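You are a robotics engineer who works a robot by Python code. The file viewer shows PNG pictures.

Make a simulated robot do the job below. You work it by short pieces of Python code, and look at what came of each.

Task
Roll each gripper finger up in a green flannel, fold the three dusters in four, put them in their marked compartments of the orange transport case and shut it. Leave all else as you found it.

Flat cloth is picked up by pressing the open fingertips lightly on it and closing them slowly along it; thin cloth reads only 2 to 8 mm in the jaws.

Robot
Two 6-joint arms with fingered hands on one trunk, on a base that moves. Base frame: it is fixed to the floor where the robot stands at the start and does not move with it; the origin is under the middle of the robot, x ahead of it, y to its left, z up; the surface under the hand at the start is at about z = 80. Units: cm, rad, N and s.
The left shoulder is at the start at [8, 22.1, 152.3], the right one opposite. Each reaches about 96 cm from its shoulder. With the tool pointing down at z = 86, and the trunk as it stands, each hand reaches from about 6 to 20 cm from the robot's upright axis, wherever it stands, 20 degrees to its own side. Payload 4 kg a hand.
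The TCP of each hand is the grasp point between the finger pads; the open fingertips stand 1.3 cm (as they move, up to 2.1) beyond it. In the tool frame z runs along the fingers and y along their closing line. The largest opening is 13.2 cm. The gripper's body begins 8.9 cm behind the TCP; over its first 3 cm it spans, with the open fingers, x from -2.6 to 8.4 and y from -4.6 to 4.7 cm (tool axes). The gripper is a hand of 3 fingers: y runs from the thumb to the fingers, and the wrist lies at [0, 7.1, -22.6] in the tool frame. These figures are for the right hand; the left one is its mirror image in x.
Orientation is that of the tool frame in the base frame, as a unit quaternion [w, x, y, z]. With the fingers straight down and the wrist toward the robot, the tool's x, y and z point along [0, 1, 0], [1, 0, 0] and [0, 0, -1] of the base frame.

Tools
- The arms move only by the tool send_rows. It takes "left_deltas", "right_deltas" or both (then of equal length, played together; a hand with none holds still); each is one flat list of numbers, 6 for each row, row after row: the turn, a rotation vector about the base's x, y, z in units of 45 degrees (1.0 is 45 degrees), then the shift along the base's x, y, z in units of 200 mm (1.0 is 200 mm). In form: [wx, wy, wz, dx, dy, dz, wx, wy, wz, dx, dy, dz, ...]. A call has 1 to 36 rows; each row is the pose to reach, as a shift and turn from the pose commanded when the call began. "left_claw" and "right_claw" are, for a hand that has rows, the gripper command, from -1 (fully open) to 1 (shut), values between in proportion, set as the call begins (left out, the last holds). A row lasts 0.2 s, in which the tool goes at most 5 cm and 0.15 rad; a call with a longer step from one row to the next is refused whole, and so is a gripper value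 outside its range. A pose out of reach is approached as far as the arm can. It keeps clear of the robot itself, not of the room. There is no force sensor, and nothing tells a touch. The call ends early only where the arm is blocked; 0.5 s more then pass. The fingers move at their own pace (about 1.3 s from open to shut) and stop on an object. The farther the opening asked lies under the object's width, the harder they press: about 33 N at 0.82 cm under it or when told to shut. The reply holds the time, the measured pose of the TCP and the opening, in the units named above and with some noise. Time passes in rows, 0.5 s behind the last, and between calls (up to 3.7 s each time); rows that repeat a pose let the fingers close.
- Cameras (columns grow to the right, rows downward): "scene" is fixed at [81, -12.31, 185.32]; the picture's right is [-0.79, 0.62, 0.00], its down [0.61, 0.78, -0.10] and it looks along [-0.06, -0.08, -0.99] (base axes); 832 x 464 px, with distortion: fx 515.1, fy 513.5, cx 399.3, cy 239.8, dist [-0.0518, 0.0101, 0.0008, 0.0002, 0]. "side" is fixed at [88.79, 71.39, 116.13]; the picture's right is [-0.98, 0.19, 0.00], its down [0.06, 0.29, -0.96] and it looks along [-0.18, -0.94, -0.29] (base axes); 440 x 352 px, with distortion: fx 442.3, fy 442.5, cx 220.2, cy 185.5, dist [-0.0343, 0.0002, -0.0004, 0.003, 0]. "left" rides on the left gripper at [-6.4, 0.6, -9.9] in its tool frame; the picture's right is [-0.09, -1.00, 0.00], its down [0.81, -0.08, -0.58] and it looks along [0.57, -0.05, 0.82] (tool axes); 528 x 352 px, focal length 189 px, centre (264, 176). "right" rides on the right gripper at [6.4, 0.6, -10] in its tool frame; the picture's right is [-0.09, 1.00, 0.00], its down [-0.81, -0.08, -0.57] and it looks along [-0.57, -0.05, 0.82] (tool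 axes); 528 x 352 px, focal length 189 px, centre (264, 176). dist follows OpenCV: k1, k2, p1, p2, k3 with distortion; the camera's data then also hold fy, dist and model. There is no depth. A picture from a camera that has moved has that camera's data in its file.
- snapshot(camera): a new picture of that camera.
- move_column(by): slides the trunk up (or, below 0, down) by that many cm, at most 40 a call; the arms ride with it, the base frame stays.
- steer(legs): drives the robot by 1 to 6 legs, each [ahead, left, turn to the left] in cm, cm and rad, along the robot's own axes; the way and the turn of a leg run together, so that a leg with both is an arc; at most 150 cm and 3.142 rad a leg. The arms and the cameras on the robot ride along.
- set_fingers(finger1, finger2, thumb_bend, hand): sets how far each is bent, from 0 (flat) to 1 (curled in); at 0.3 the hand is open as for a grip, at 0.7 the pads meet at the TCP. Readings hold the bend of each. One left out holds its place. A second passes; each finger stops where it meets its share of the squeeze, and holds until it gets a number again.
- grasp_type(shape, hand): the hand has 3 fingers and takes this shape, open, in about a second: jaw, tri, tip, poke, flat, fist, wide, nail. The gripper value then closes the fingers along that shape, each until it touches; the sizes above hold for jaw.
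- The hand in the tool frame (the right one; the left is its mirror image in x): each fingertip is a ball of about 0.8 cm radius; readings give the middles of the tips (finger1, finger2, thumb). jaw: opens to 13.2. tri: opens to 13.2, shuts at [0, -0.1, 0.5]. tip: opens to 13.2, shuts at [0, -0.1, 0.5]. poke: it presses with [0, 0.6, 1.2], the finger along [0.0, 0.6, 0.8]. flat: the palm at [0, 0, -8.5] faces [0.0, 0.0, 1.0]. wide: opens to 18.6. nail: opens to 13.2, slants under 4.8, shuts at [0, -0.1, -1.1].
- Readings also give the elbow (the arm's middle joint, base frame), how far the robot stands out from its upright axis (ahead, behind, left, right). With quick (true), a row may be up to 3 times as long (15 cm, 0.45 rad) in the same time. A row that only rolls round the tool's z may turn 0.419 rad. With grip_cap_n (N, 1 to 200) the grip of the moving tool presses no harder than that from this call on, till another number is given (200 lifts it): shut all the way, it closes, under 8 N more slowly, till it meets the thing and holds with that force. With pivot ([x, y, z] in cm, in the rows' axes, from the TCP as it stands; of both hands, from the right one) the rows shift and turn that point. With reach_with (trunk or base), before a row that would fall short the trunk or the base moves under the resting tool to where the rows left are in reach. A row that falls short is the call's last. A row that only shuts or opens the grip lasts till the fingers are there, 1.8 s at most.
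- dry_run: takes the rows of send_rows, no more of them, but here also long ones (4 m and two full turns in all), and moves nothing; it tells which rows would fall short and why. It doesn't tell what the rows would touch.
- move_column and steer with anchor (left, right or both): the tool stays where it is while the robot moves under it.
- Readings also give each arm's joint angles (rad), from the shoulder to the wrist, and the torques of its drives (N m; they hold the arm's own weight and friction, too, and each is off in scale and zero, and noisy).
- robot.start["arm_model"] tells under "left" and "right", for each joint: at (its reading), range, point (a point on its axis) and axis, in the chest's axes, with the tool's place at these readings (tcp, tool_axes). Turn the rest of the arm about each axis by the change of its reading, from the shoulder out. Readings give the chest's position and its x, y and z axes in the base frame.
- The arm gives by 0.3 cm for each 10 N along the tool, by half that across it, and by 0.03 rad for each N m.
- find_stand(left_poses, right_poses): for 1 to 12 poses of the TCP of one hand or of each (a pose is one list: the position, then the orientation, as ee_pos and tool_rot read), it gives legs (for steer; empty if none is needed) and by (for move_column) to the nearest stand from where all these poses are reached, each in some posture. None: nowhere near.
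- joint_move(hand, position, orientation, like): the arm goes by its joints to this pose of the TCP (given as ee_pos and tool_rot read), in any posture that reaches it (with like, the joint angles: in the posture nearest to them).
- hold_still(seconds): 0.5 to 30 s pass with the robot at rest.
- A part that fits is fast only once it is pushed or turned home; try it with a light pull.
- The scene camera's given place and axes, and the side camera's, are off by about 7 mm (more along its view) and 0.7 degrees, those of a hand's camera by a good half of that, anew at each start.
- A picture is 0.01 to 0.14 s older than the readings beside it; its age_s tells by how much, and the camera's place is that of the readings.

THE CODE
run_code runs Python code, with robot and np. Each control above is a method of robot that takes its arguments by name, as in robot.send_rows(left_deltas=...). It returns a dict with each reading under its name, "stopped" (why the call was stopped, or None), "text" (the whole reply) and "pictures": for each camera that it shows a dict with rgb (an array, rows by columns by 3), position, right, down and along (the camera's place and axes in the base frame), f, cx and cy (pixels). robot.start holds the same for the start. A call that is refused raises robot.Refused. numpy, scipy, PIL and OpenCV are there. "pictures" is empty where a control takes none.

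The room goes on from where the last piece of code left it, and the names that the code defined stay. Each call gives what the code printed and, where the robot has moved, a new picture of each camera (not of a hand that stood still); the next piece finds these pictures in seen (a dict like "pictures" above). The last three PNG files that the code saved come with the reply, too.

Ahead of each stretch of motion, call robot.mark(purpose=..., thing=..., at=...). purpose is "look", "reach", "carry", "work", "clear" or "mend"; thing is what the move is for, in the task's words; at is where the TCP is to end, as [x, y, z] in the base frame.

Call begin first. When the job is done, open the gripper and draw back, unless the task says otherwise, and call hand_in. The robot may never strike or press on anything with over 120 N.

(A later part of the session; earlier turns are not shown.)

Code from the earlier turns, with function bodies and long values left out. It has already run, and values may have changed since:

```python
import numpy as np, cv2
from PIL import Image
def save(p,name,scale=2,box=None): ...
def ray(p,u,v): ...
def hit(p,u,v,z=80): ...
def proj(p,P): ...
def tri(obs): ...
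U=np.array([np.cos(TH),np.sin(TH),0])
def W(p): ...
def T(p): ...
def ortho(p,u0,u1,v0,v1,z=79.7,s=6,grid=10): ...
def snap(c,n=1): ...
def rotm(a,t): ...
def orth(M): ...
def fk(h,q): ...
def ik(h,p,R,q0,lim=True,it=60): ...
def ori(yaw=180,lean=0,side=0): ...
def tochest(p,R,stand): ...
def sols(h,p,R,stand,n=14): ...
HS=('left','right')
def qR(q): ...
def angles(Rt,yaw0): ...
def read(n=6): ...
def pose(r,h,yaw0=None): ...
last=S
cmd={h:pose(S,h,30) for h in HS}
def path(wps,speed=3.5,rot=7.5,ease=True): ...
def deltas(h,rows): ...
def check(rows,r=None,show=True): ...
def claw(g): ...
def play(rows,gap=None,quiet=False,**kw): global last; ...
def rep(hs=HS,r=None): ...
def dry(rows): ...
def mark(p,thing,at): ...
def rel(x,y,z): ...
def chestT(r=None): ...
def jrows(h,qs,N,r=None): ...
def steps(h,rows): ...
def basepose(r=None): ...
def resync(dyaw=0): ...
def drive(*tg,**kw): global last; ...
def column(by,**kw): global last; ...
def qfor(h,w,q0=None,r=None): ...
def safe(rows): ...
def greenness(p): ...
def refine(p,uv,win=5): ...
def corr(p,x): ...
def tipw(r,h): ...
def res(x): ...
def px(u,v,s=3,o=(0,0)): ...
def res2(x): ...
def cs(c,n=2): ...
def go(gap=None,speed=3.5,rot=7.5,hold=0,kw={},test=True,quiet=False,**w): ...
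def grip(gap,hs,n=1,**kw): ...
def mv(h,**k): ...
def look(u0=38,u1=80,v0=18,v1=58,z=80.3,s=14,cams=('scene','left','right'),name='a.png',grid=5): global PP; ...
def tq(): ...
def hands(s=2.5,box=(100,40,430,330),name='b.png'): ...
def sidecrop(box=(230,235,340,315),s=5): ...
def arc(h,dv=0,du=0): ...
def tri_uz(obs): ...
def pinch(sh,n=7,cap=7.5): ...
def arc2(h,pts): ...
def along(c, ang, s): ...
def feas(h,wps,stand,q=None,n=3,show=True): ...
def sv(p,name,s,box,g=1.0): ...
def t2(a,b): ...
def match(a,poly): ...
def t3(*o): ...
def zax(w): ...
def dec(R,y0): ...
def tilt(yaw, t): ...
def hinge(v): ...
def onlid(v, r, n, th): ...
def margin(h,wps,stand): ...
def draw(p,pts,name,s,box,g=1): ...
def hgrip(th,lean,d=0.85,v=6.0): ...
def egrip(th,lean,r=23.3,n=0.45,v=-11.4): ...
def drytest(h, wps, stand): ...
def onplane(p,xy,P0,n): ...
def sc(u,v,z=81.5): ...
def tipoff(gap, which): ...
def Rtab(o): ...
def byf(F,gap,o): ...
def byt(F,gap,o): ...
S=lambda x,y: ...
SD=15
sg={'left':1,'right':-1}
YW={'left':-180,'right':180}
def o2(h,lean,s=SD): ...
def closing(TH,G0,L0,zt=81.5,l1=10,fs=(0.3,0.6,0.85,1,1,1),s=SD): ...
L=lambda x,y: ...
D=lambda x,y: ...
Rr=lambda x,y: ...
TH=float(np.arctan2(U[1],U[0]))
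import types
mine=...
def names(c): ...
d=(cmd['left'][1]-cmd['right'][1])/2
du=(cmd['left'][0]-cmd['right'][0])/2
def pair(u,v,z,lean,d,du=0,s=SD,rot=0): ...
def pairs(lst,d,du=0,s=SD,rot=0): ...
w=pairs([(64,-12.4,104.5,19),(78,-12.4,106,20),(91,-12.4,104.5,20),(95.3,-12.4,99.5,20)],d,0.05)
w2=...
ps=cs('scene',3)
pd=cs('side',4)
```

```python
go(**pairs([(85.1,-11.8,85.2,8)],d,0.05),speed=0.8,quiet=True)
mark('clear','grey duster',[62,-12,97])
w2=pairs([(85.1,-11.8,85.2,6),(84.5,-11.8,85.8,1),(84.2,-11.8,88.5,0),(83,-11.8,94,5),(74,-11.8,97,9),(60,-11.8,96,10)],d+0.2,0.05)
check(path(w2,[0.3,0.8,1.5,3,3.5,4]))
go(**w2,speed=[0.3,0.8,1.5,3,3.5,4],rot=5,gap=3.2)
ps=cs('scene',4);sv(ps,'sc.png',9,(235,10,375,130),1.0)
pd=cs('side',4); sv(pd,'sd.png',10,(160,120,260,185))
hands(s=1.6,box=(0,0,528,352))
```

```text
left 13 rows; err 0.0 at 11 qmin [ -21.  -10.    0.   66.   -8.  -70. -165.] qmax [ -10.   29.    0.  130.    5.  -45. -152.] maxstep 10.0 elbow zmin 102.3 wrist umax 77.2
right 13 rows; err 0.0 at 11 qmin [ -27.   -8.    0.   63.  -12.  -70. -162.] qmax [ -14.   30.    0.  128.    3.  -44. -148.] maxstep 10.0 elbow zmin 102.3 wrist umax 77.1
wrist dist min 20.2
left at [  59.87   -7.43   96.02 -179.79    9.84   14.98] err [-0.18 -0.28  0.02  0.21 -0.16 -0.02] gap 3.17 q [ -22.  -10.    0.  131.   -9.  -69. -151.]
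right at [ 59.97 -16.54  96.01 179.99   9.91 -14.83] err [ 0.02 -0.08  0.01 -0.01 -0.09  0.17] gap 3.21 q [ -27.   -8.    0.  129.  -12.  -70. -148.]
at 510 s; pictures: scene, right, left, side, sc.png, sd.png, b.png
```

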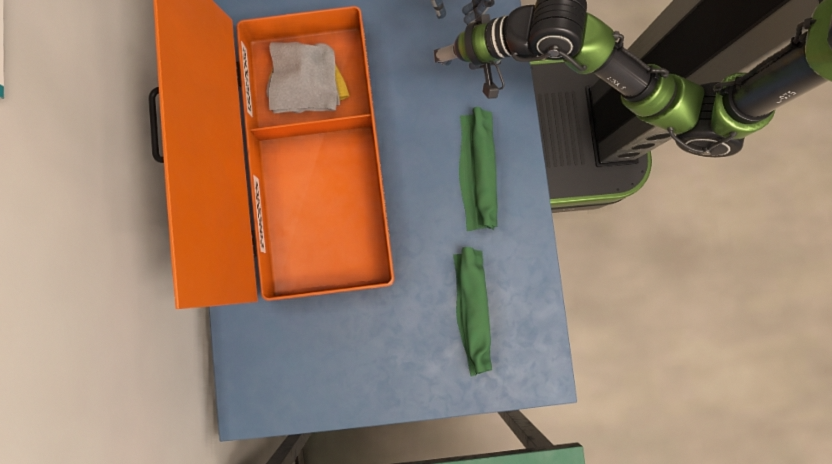

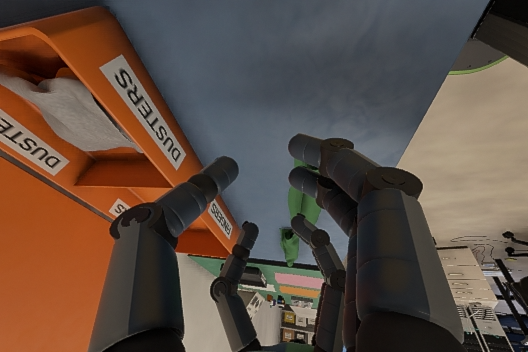

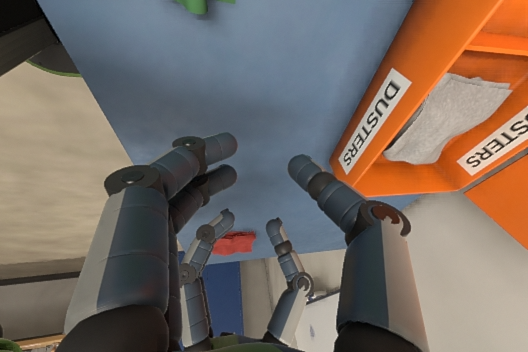

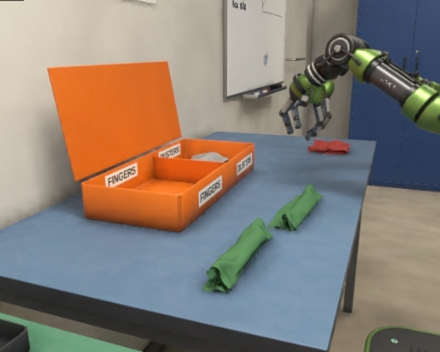

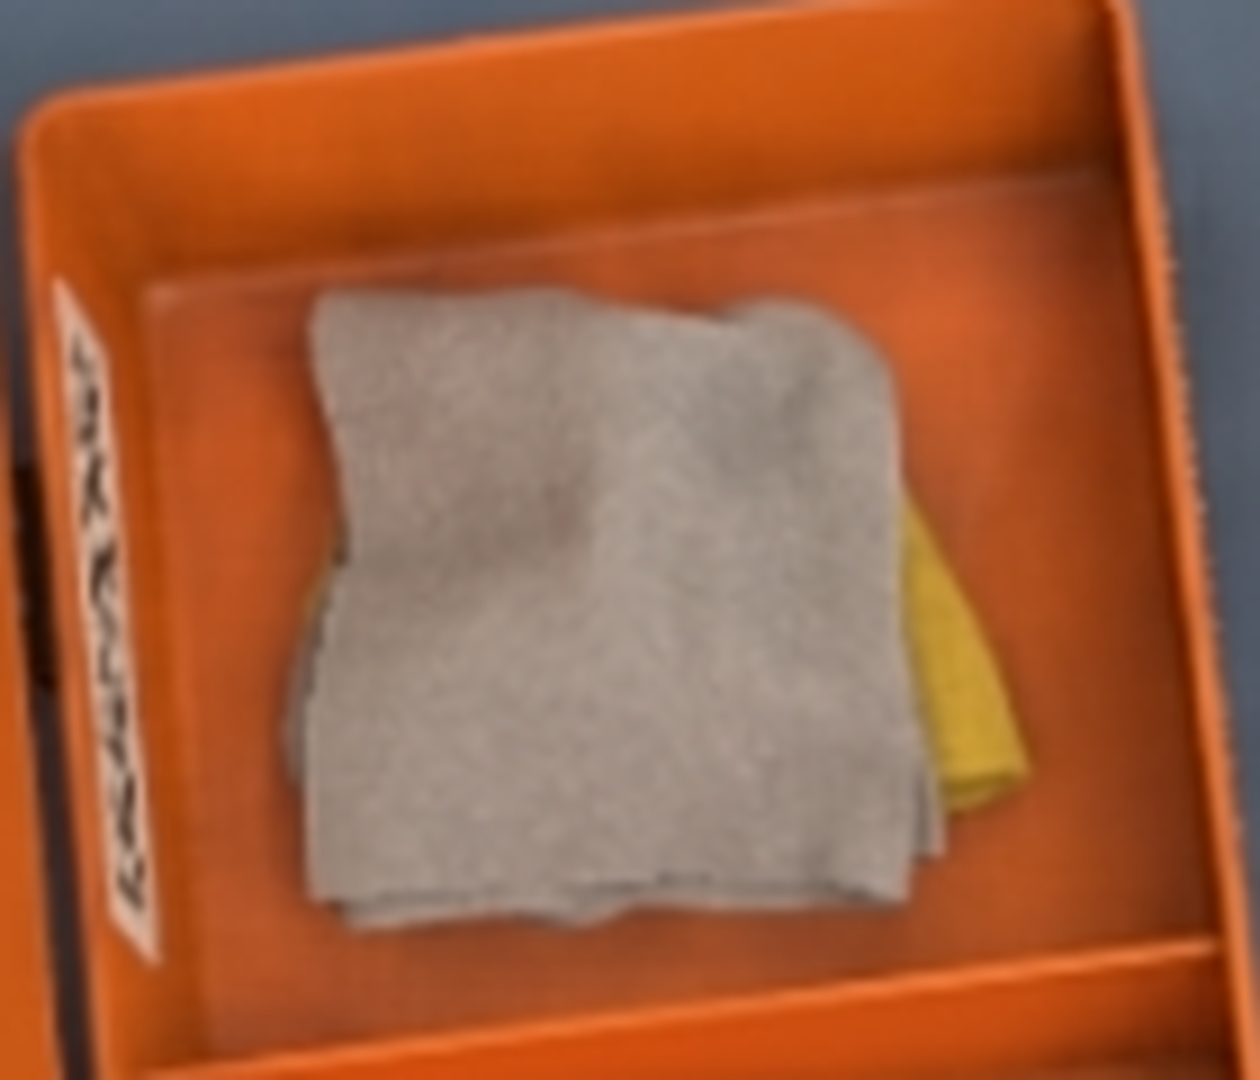

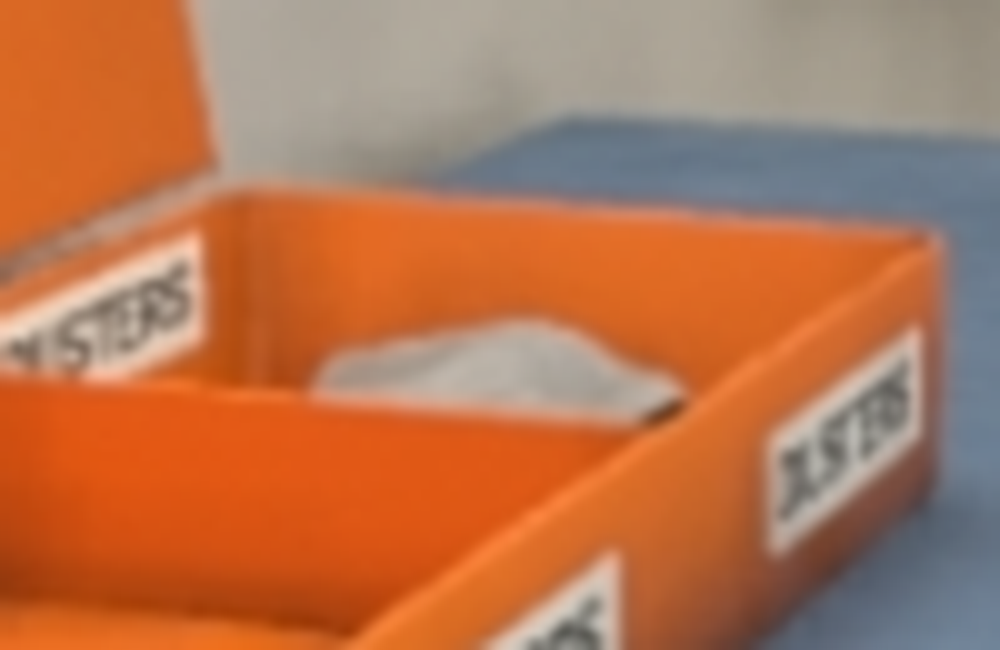

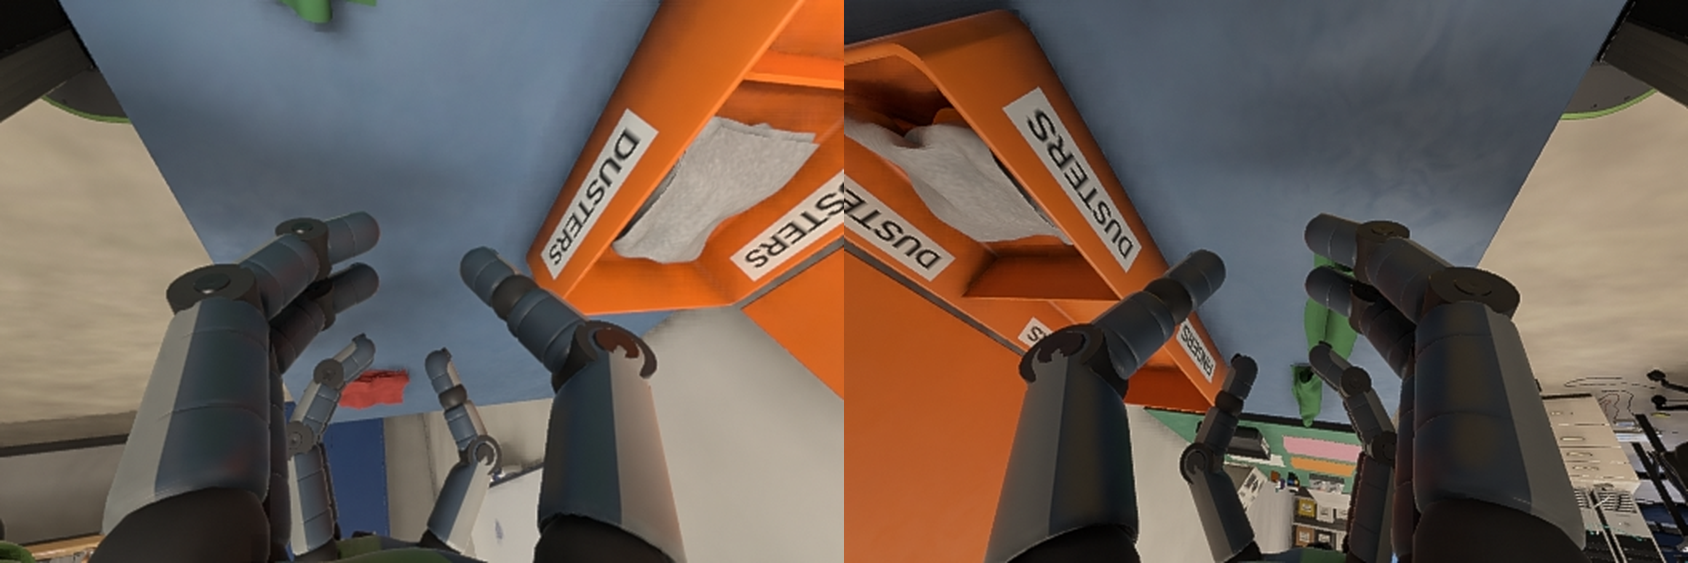

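```python
mark('reach','red duster',[53,-61.3,82])
drive((10.5,-61.3))
w=pairs([(53.2,-61.3,87.5,8)],4.4,0)
go(**w,speed=2.5)
pl=cs('left',5);pr=cs('right',5)
sv(pl,'a.png',4,(190,50,440,230),0.9)
sv(pr,'b.png',4,(80,50,330,230),0.7)
Image.fromarray(np.hstack([ortho(pl,46,72,-74,-48,81,22,2),ortho(pr,46,72,-74,-48,81,22,2)])).save('c.png')
```

```text
[[-3.586430253682149, -48.30388047626316, 0.012258651605831616]] None base [ 10.36 -60.83   0.56]
left at [  55.95  -54.6    96.09 -178.99   10.1    14.87] err [0. 0. 0. 0. 0. 0.] gap 3.17 q [ -22.  -10.    0.  131.   -9.  -69. -151.]
right at [ 56.19 -64.05  95.96 180.82   9.77 -15.06] err [0. 0. 0. 0. 0. 0.] gap 3.21 q [ -27.   -8.    0.  129.  -12.  -70. -148.]
left at [  53.42  -57.14   87.62 -179.95    8.2    15.01] err [ 0.22 -0.24  0.12  0.05  0.2   0.01] gap 3.17 q [ -28.  -16.    0.  121.  -13.  -57. -144.]
right at [ 53.12 -65.89  87.53 179.79   7.92 -14.98] err [-0.08 -0.19  0.03 -0.21 -0.08  0.02] gap 3.21 q [ -26.  -17.    0.  122.  -12.  -57. -145.]
at 515 s; pictures: scene, right, left, side, a.png, b.png, c.png
```

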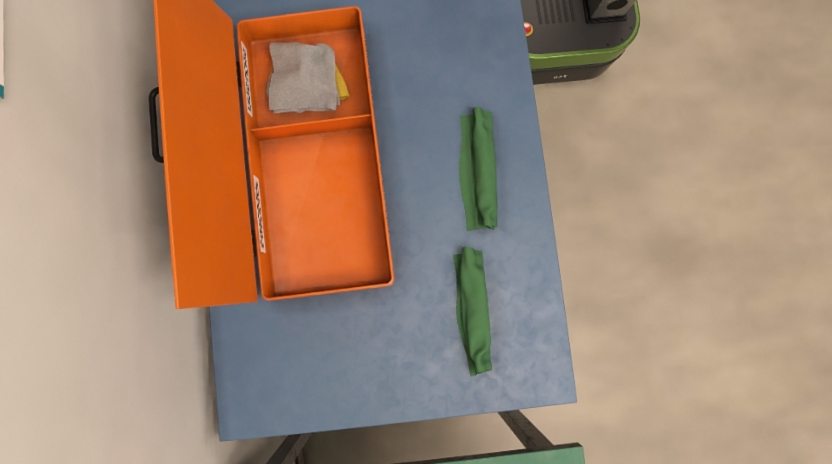

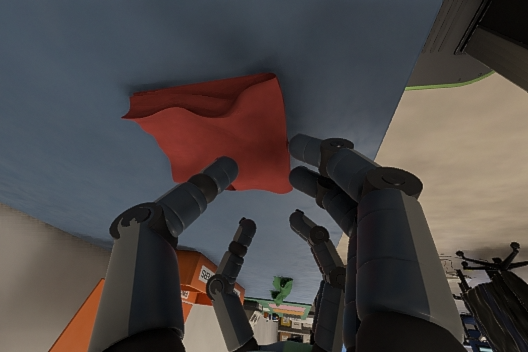

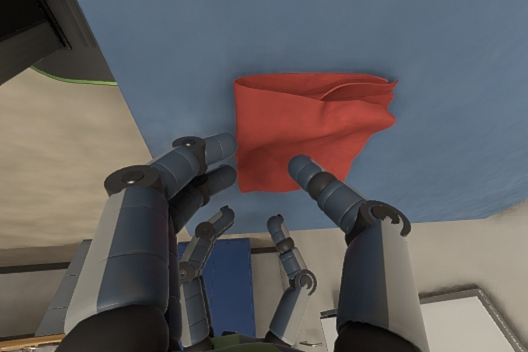

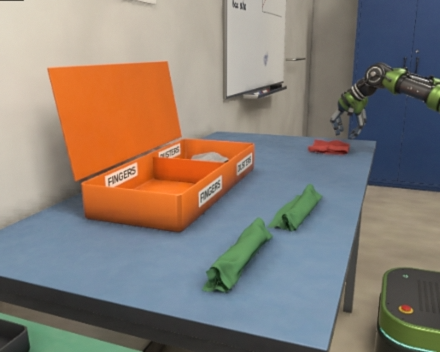

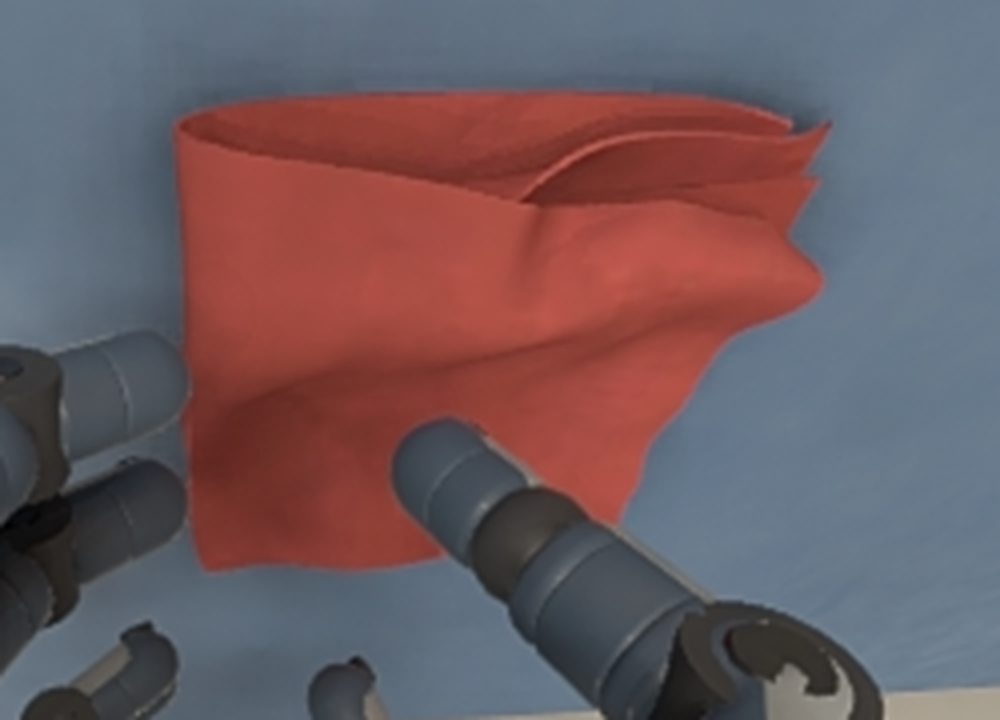

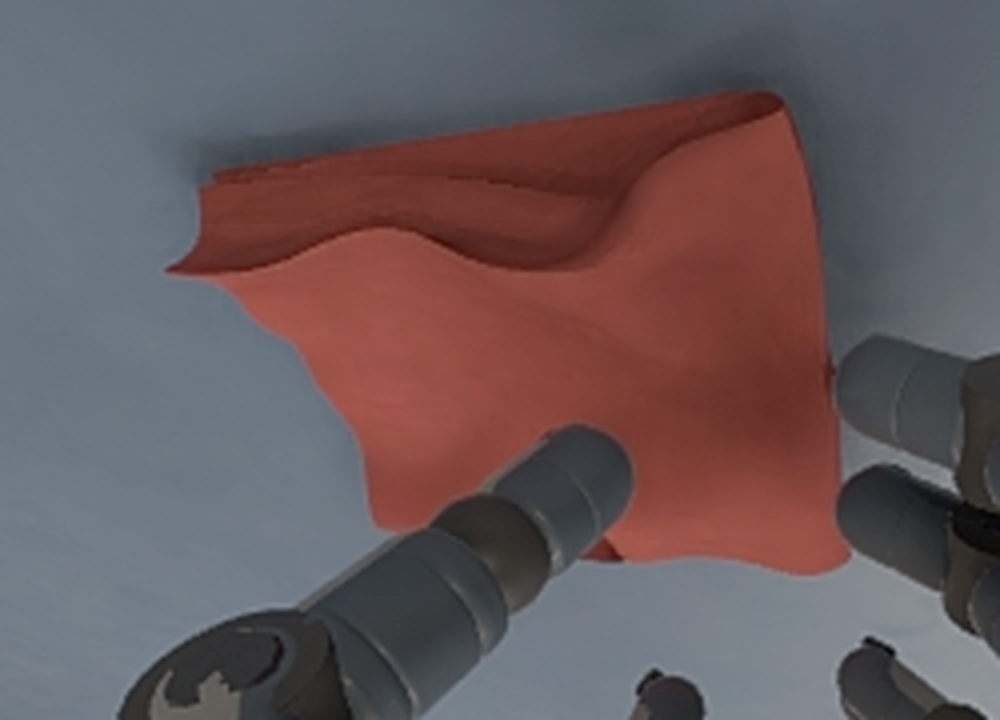

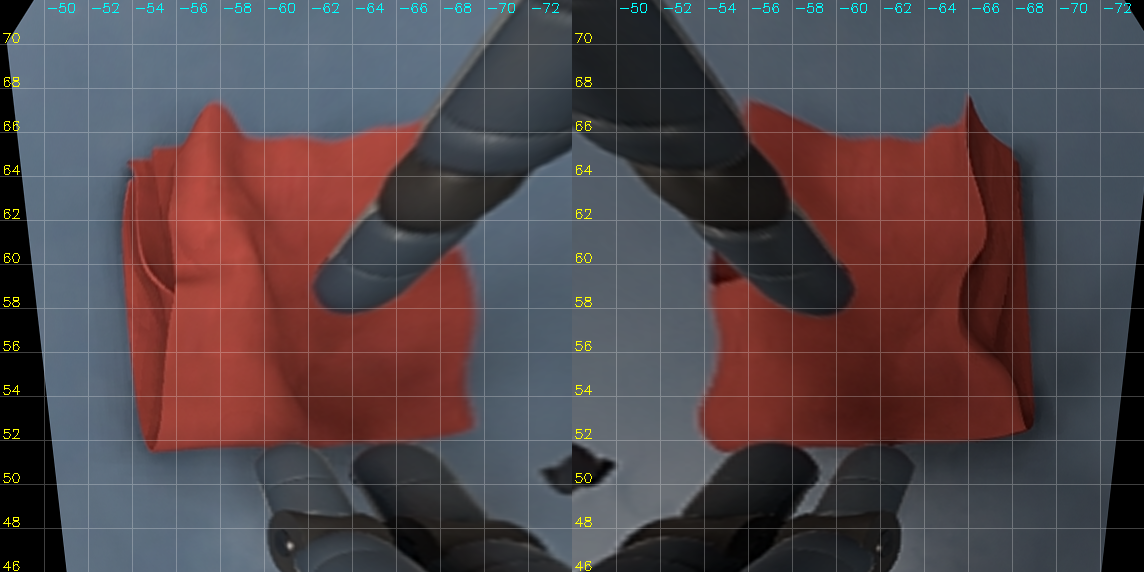

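```python
THM={'left':(55.25,-57.45),'right':(55.8,-66.1)}
w={h:[byt([THM[h][0]-0.15,THM[h][1],83.8],3.2,o2(h,7)),byt([*THM[h],81.5],3.2,o2(h,5))] for h in HS}
go(**w,speed=[1.6,0.8],hold=1)
for h in HS:print(h,[T(x).round(2) for x in tipw(last,h)])
pl=cs('left',3);pr=cs('right',3)
sv(pl,'a.png',4,(170,40,440,240),1.0)
sv(pr,'b.png',4,(80,40,350,240),0.7)
```

```text
left at [  52.73  -57.74   81.91 -180.15    4.97   14.82] err [ 0.01 -0.33  0.24 -0.15 -0.03 -0.18] gap 3.26 q [ -28.  -15.    0.  112.  -12.  -51. -143.]
right at [ 53.21 -66.09  81.88 179.87   5.02 -14.98] err [-0.06  0.05  0.21 -0.13  0.02  0.02] gap 3.24 q [ -24.  -16.    0.  112.  -10.  -50. -146.]
left [array([ 50.37, -56.74,  80.84]), array([ 50.42, -59.09,  81.57]), array([ 55.28, -57.87,  81.72])]
right [array([ 50.98, -67.12,  80.93]), array([ 50.85, -64.73,  81.53]), array([ 55.79, -66.05,  81.75])]
at 517 s; pictures: scene, right, left, side, a.png, b.png
```

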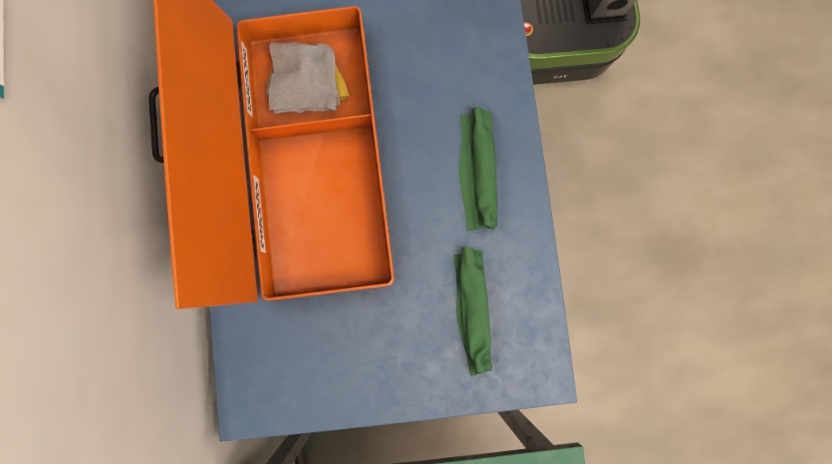

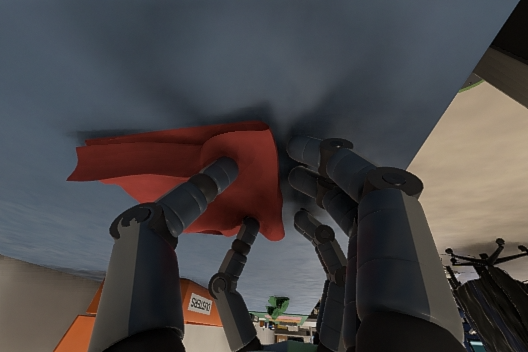

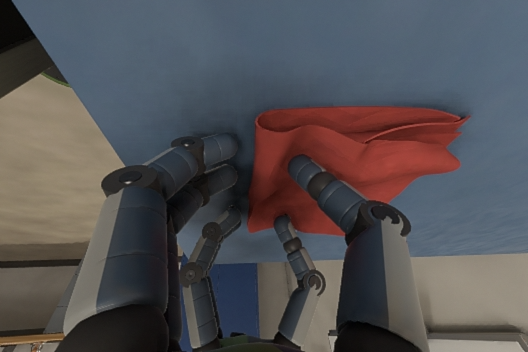

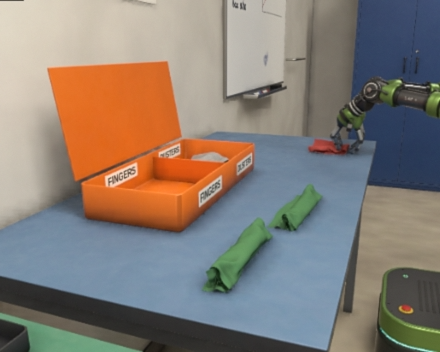

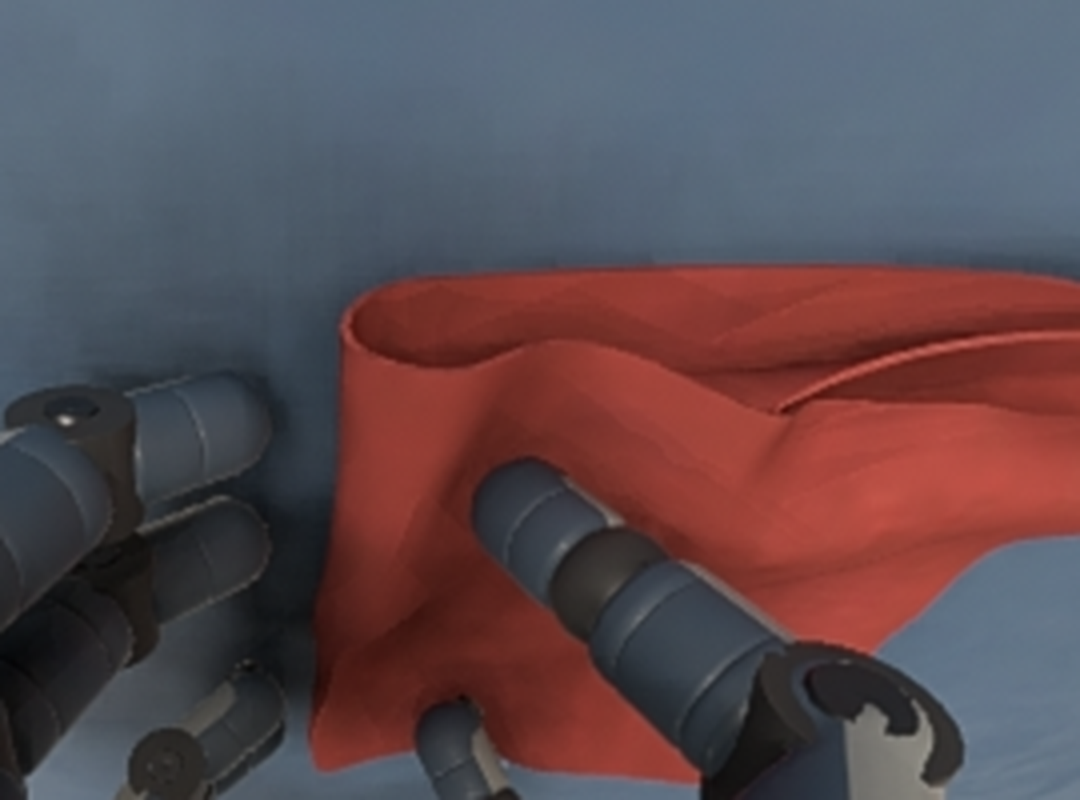

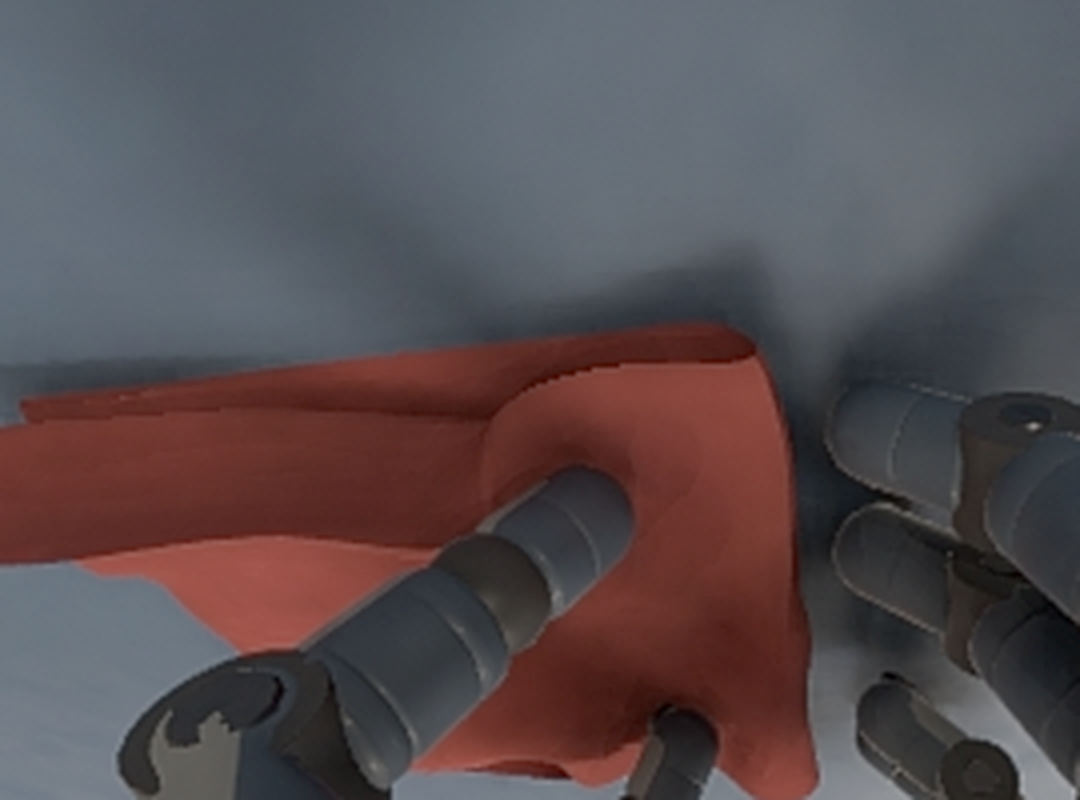

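```python
play(closing(THM,{'left':3.2,'right':3.2},{'left':5,'right':5},fs=(0.3,0.6,0.85,1,1)),0,grip_cap_n=7.5);tq()
mark('carry','red duster to the DUSTERS compartment',[86,-12.3,87])
w={h:[mv(h,du=0.3,dz=1.5),mv(h,du=1.5,dz=7,lean=13,dv=0.1*sg[h]),mv(h,du=3,dz=18,lean=18,dv=0.2*sg[h])] for h in HS}
go(**w,speed=[0.8,2,2.8],kw={'grip_cap_n':15},hold=1);tq()
pl=cs('left',3);pr=cs('right',3)
sv(pl,'a.png',3,(120,0,460,260),0.9)
sv(pr,'b.png',3,(80,0,420,260),0.7)
pd=cs('side',4);sv(pd,'sd.png',9,(275,60,385,170),1.0)
```

```text
left at [  53.97  -57.75   81.96 -179.97   10.28   15.12] err [-0.03 -0.35  0.28  0.03  0.28  0.12] gap 0.0 q [ -29.  -16.    0.  111.  -18.  -46. -138.]
right at [ 54.47 -66.15  81.97 179.73   9.95 -14.81] err [-0.08 -0.    0.29 -0.27 -0.05  0.19] gap 0.03 q [ -25.  -17.    0.  111.  -15.  -45. -142.]
tq [ 1.18  0.92  0.43  7.72 -0.3   0.3   0.15] [-0.49  3.03 -0.39  3.29 -0.59  0.36 -0.02]
tips [-1.25  1.1   0.52  1.14  0.83  0.57  0.01 -0.92  0.5 ] [ 1.19  0.71  0.54 -1.24  0.67  0.77 -0.04 -1.17  0.61]
left at [  57.15  -57.52   99.69 -180.17   17.72   15.  ] err [ 0.15 -0.32  0.01 -0.17 -0.28 -0.  ] gap 0.0 q [ -29.   -9.    0.  133.  -18.  -67. -145.]
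right at [ 57.47 -66.05  99.6  180.12  17.62 -14.99] err [-0.08  0.3  -0.08  0.12 -0.38  0.01] gap 0.03 q [ -25.  -10.    0.  134.  -15.  -67. -148.]
tq [ 2.02  3.49  0.26 11.79 -0.62  0.39  0.01] [ 0.43  5.9  -0.38  4.86 -1.25  0.3  -0.27]
tips [-1.17  0.64  0.61  1.18  0.9   0.42 -0.02 -0.71  0.42] [ 1.23  0.37  0.52 -1.17  0.41  0.48  0.   -0.98  0.43]
at 524 s; pictures: scene, right, left, side, a.png, b.png, sd.png
```

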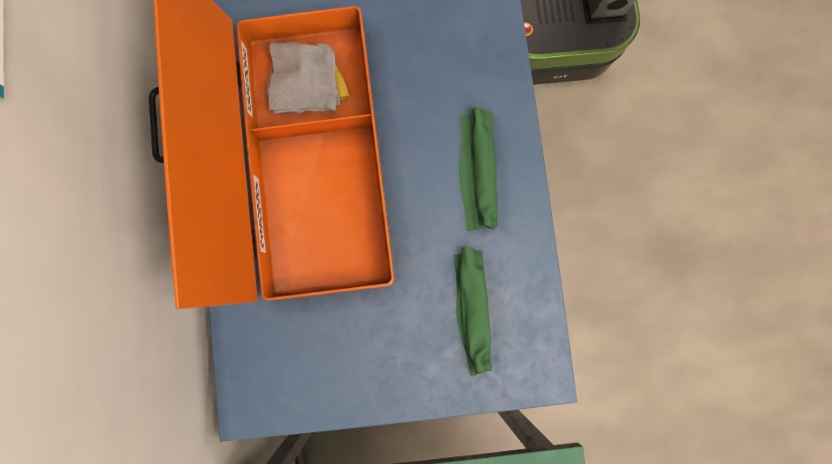

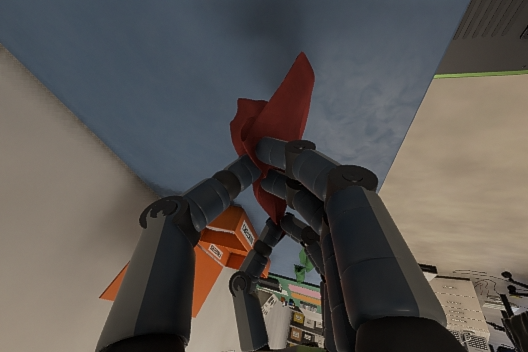

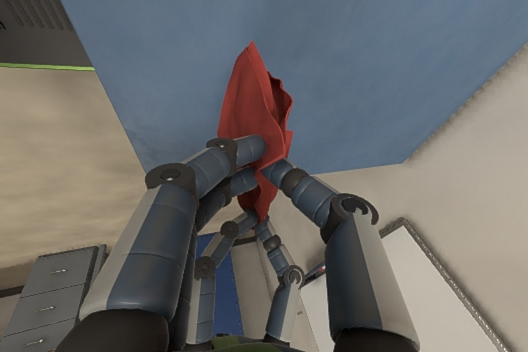

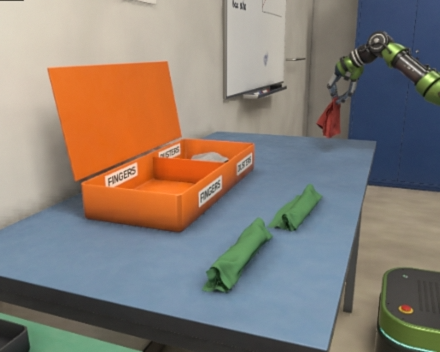

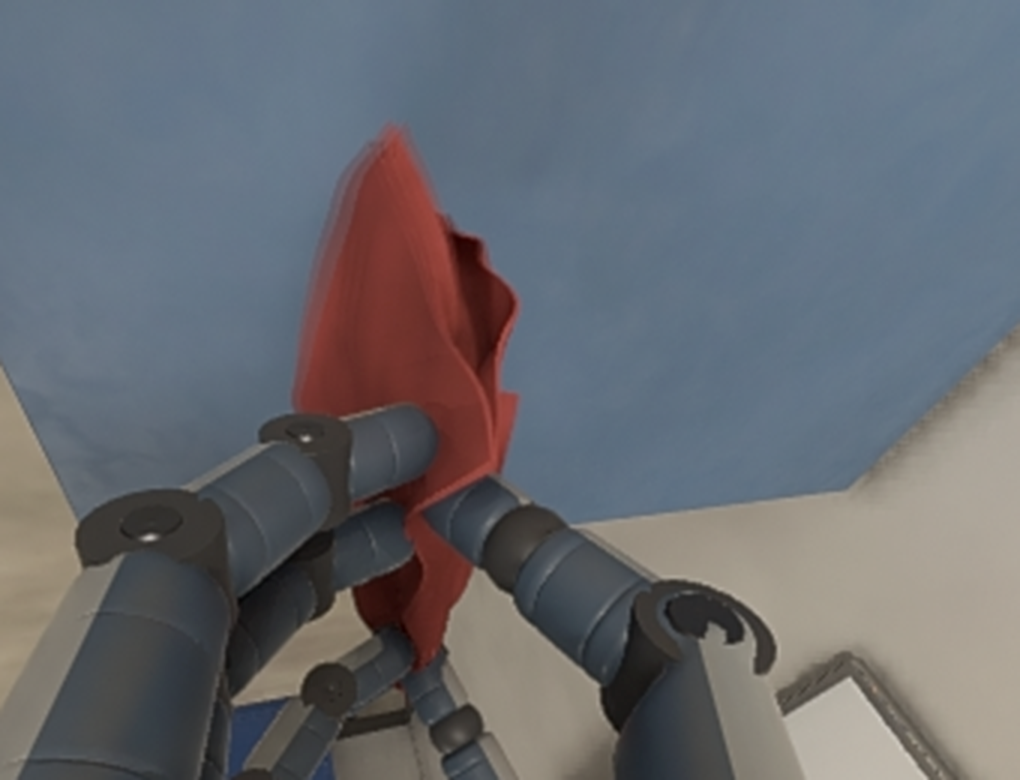

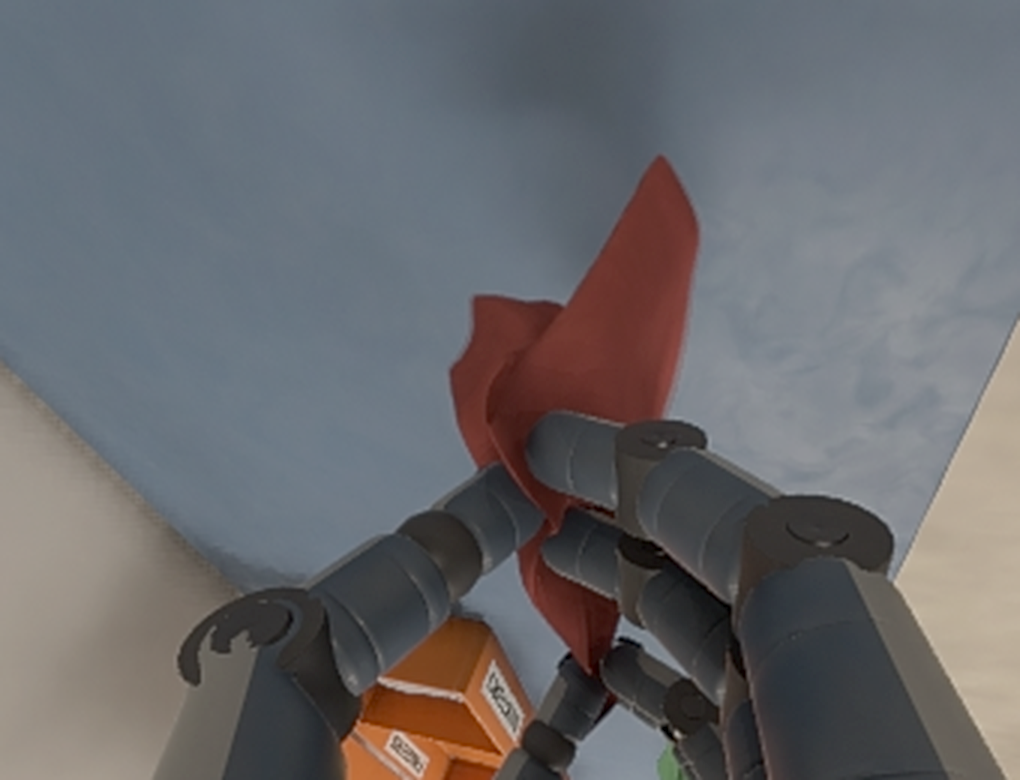

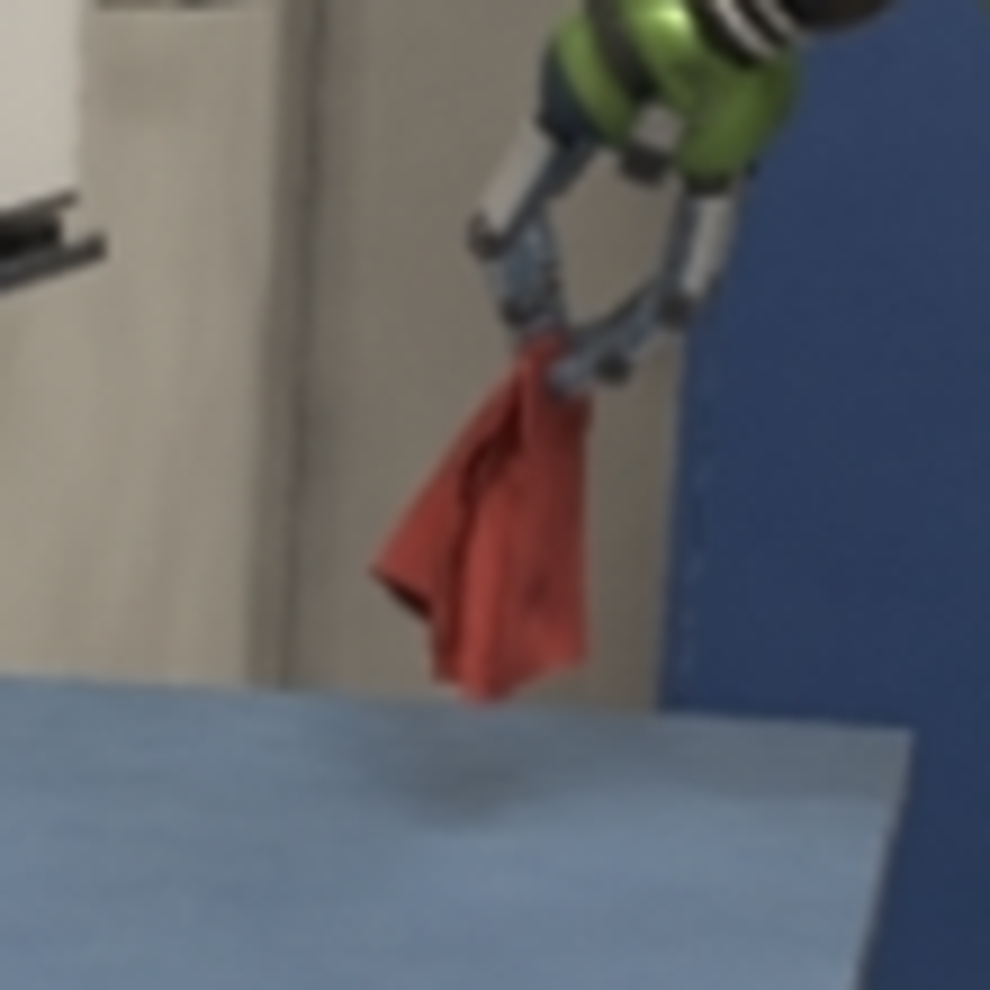

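```python
pl=cs('left',4);pr=cs('right',4);pd=cs('side',6)
sv(pl,'a.png',6,(195,25,325,200),0.9)
L=lambda x,y:(pl,*px(x,y,3,(120,0)));D=lambda x,y:(pd,*px(x,y,9,(275,60)));Rr=lambda x,y:(pr,*px(x,y,3,(80,0)))
print('bottom +v corner',t3(L(393,127),D(485,705)))
print('top +v corner',t3(L(443,213),D(440,680)))
print('bottom -v corner',t3(Rr(660,155),D(585,660)))
print('top -v corner',t3(Rr(473,297),D(372,572)),t3(L(515,393),Rr(473,297)))
```

```text
bottom +v corner (array([ 58.89, -54.72,  86.07]), [0.22, 0.22])
top +v corner (array([ 61.01, -57.06,  86.54]), [0.14, 0.14])
bottom -v corner (array([ 56.83, -68.44,  85.79]), [0.47, 0.47])
top -v corner (array([ 64.53, -65.16,  89.12]), [0.82, 0.82]) (array([ 65.21, -64.34,  87.48]), [0.63, 0.63])
at 529 s; pictures: a.png
```

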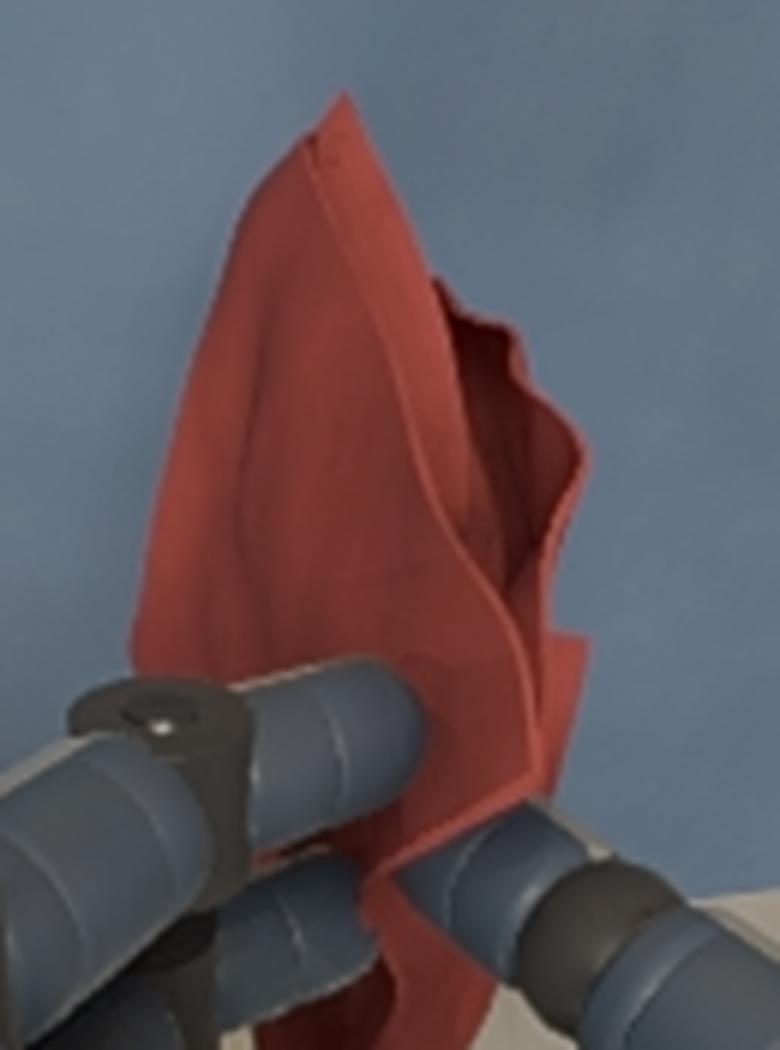

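```python
drive((14,-12.8))
d=(cmd['left'][1]-cmd['right'][1])/2;du=(cmd['left'][0]-cmd['right'][0])/2;print(d,du)
w=pairs([(66,-12.4,104,19),(78,-12.4,105,20),(90,-12.4,103.5,20),(93.6,-12.4,100.4,20),(95.6,-12.4,99.3,22)],d,-0.1)
go(**w,speed=[3,3.2,3,2,1.5],hold=1)
pd=cs('side',3); sv(pd,'sd.png',8,(130,70,260,185))
hands(s=1.6,box=(0,0,528,352))
```

```text
[[3.8838572821255615, 48.03796487757045, -0.009741348394168294]] None base [ 14.52 -14.07  -0.24]
left at [  60.87  -10.56   99.8  -180.42   17.74   14.94] err [0. 0. 0. 0. 0. 0.] gap 0.0 q [ -29.   -9.    0.  133.  -18.  -67. -145.]
right at [ 61.02 -19.24  99.67 179.7   17.77 -14.86] err [0. 0. 0. 0. 0. 0.] gap 0.03 q [ -25.  -10.    0.  134.  -15.  -67. -148.]
4.340885949127143 -0.07638178232096493
left at [  95.5    -7.97   99.15 -179.92   21.68   14.94] err [-0.    0.08 -0.15  0.08 -0.32 -0.06] gap 0.0 q [ -11.   35.    0.   70.   -4.  -43. -158.]
right at [ 95.59 -16.39  99.19 179.96  21.58 -15.15] err [-0.11  0.35 -0.11 -0.04 -0.42 -0.15] gap 0.03 q [ -14.   37.    0.   67.   -8.  -41. -154.]
at 542 s; pictures: scene, right, left, side, sd.png, b.png
```

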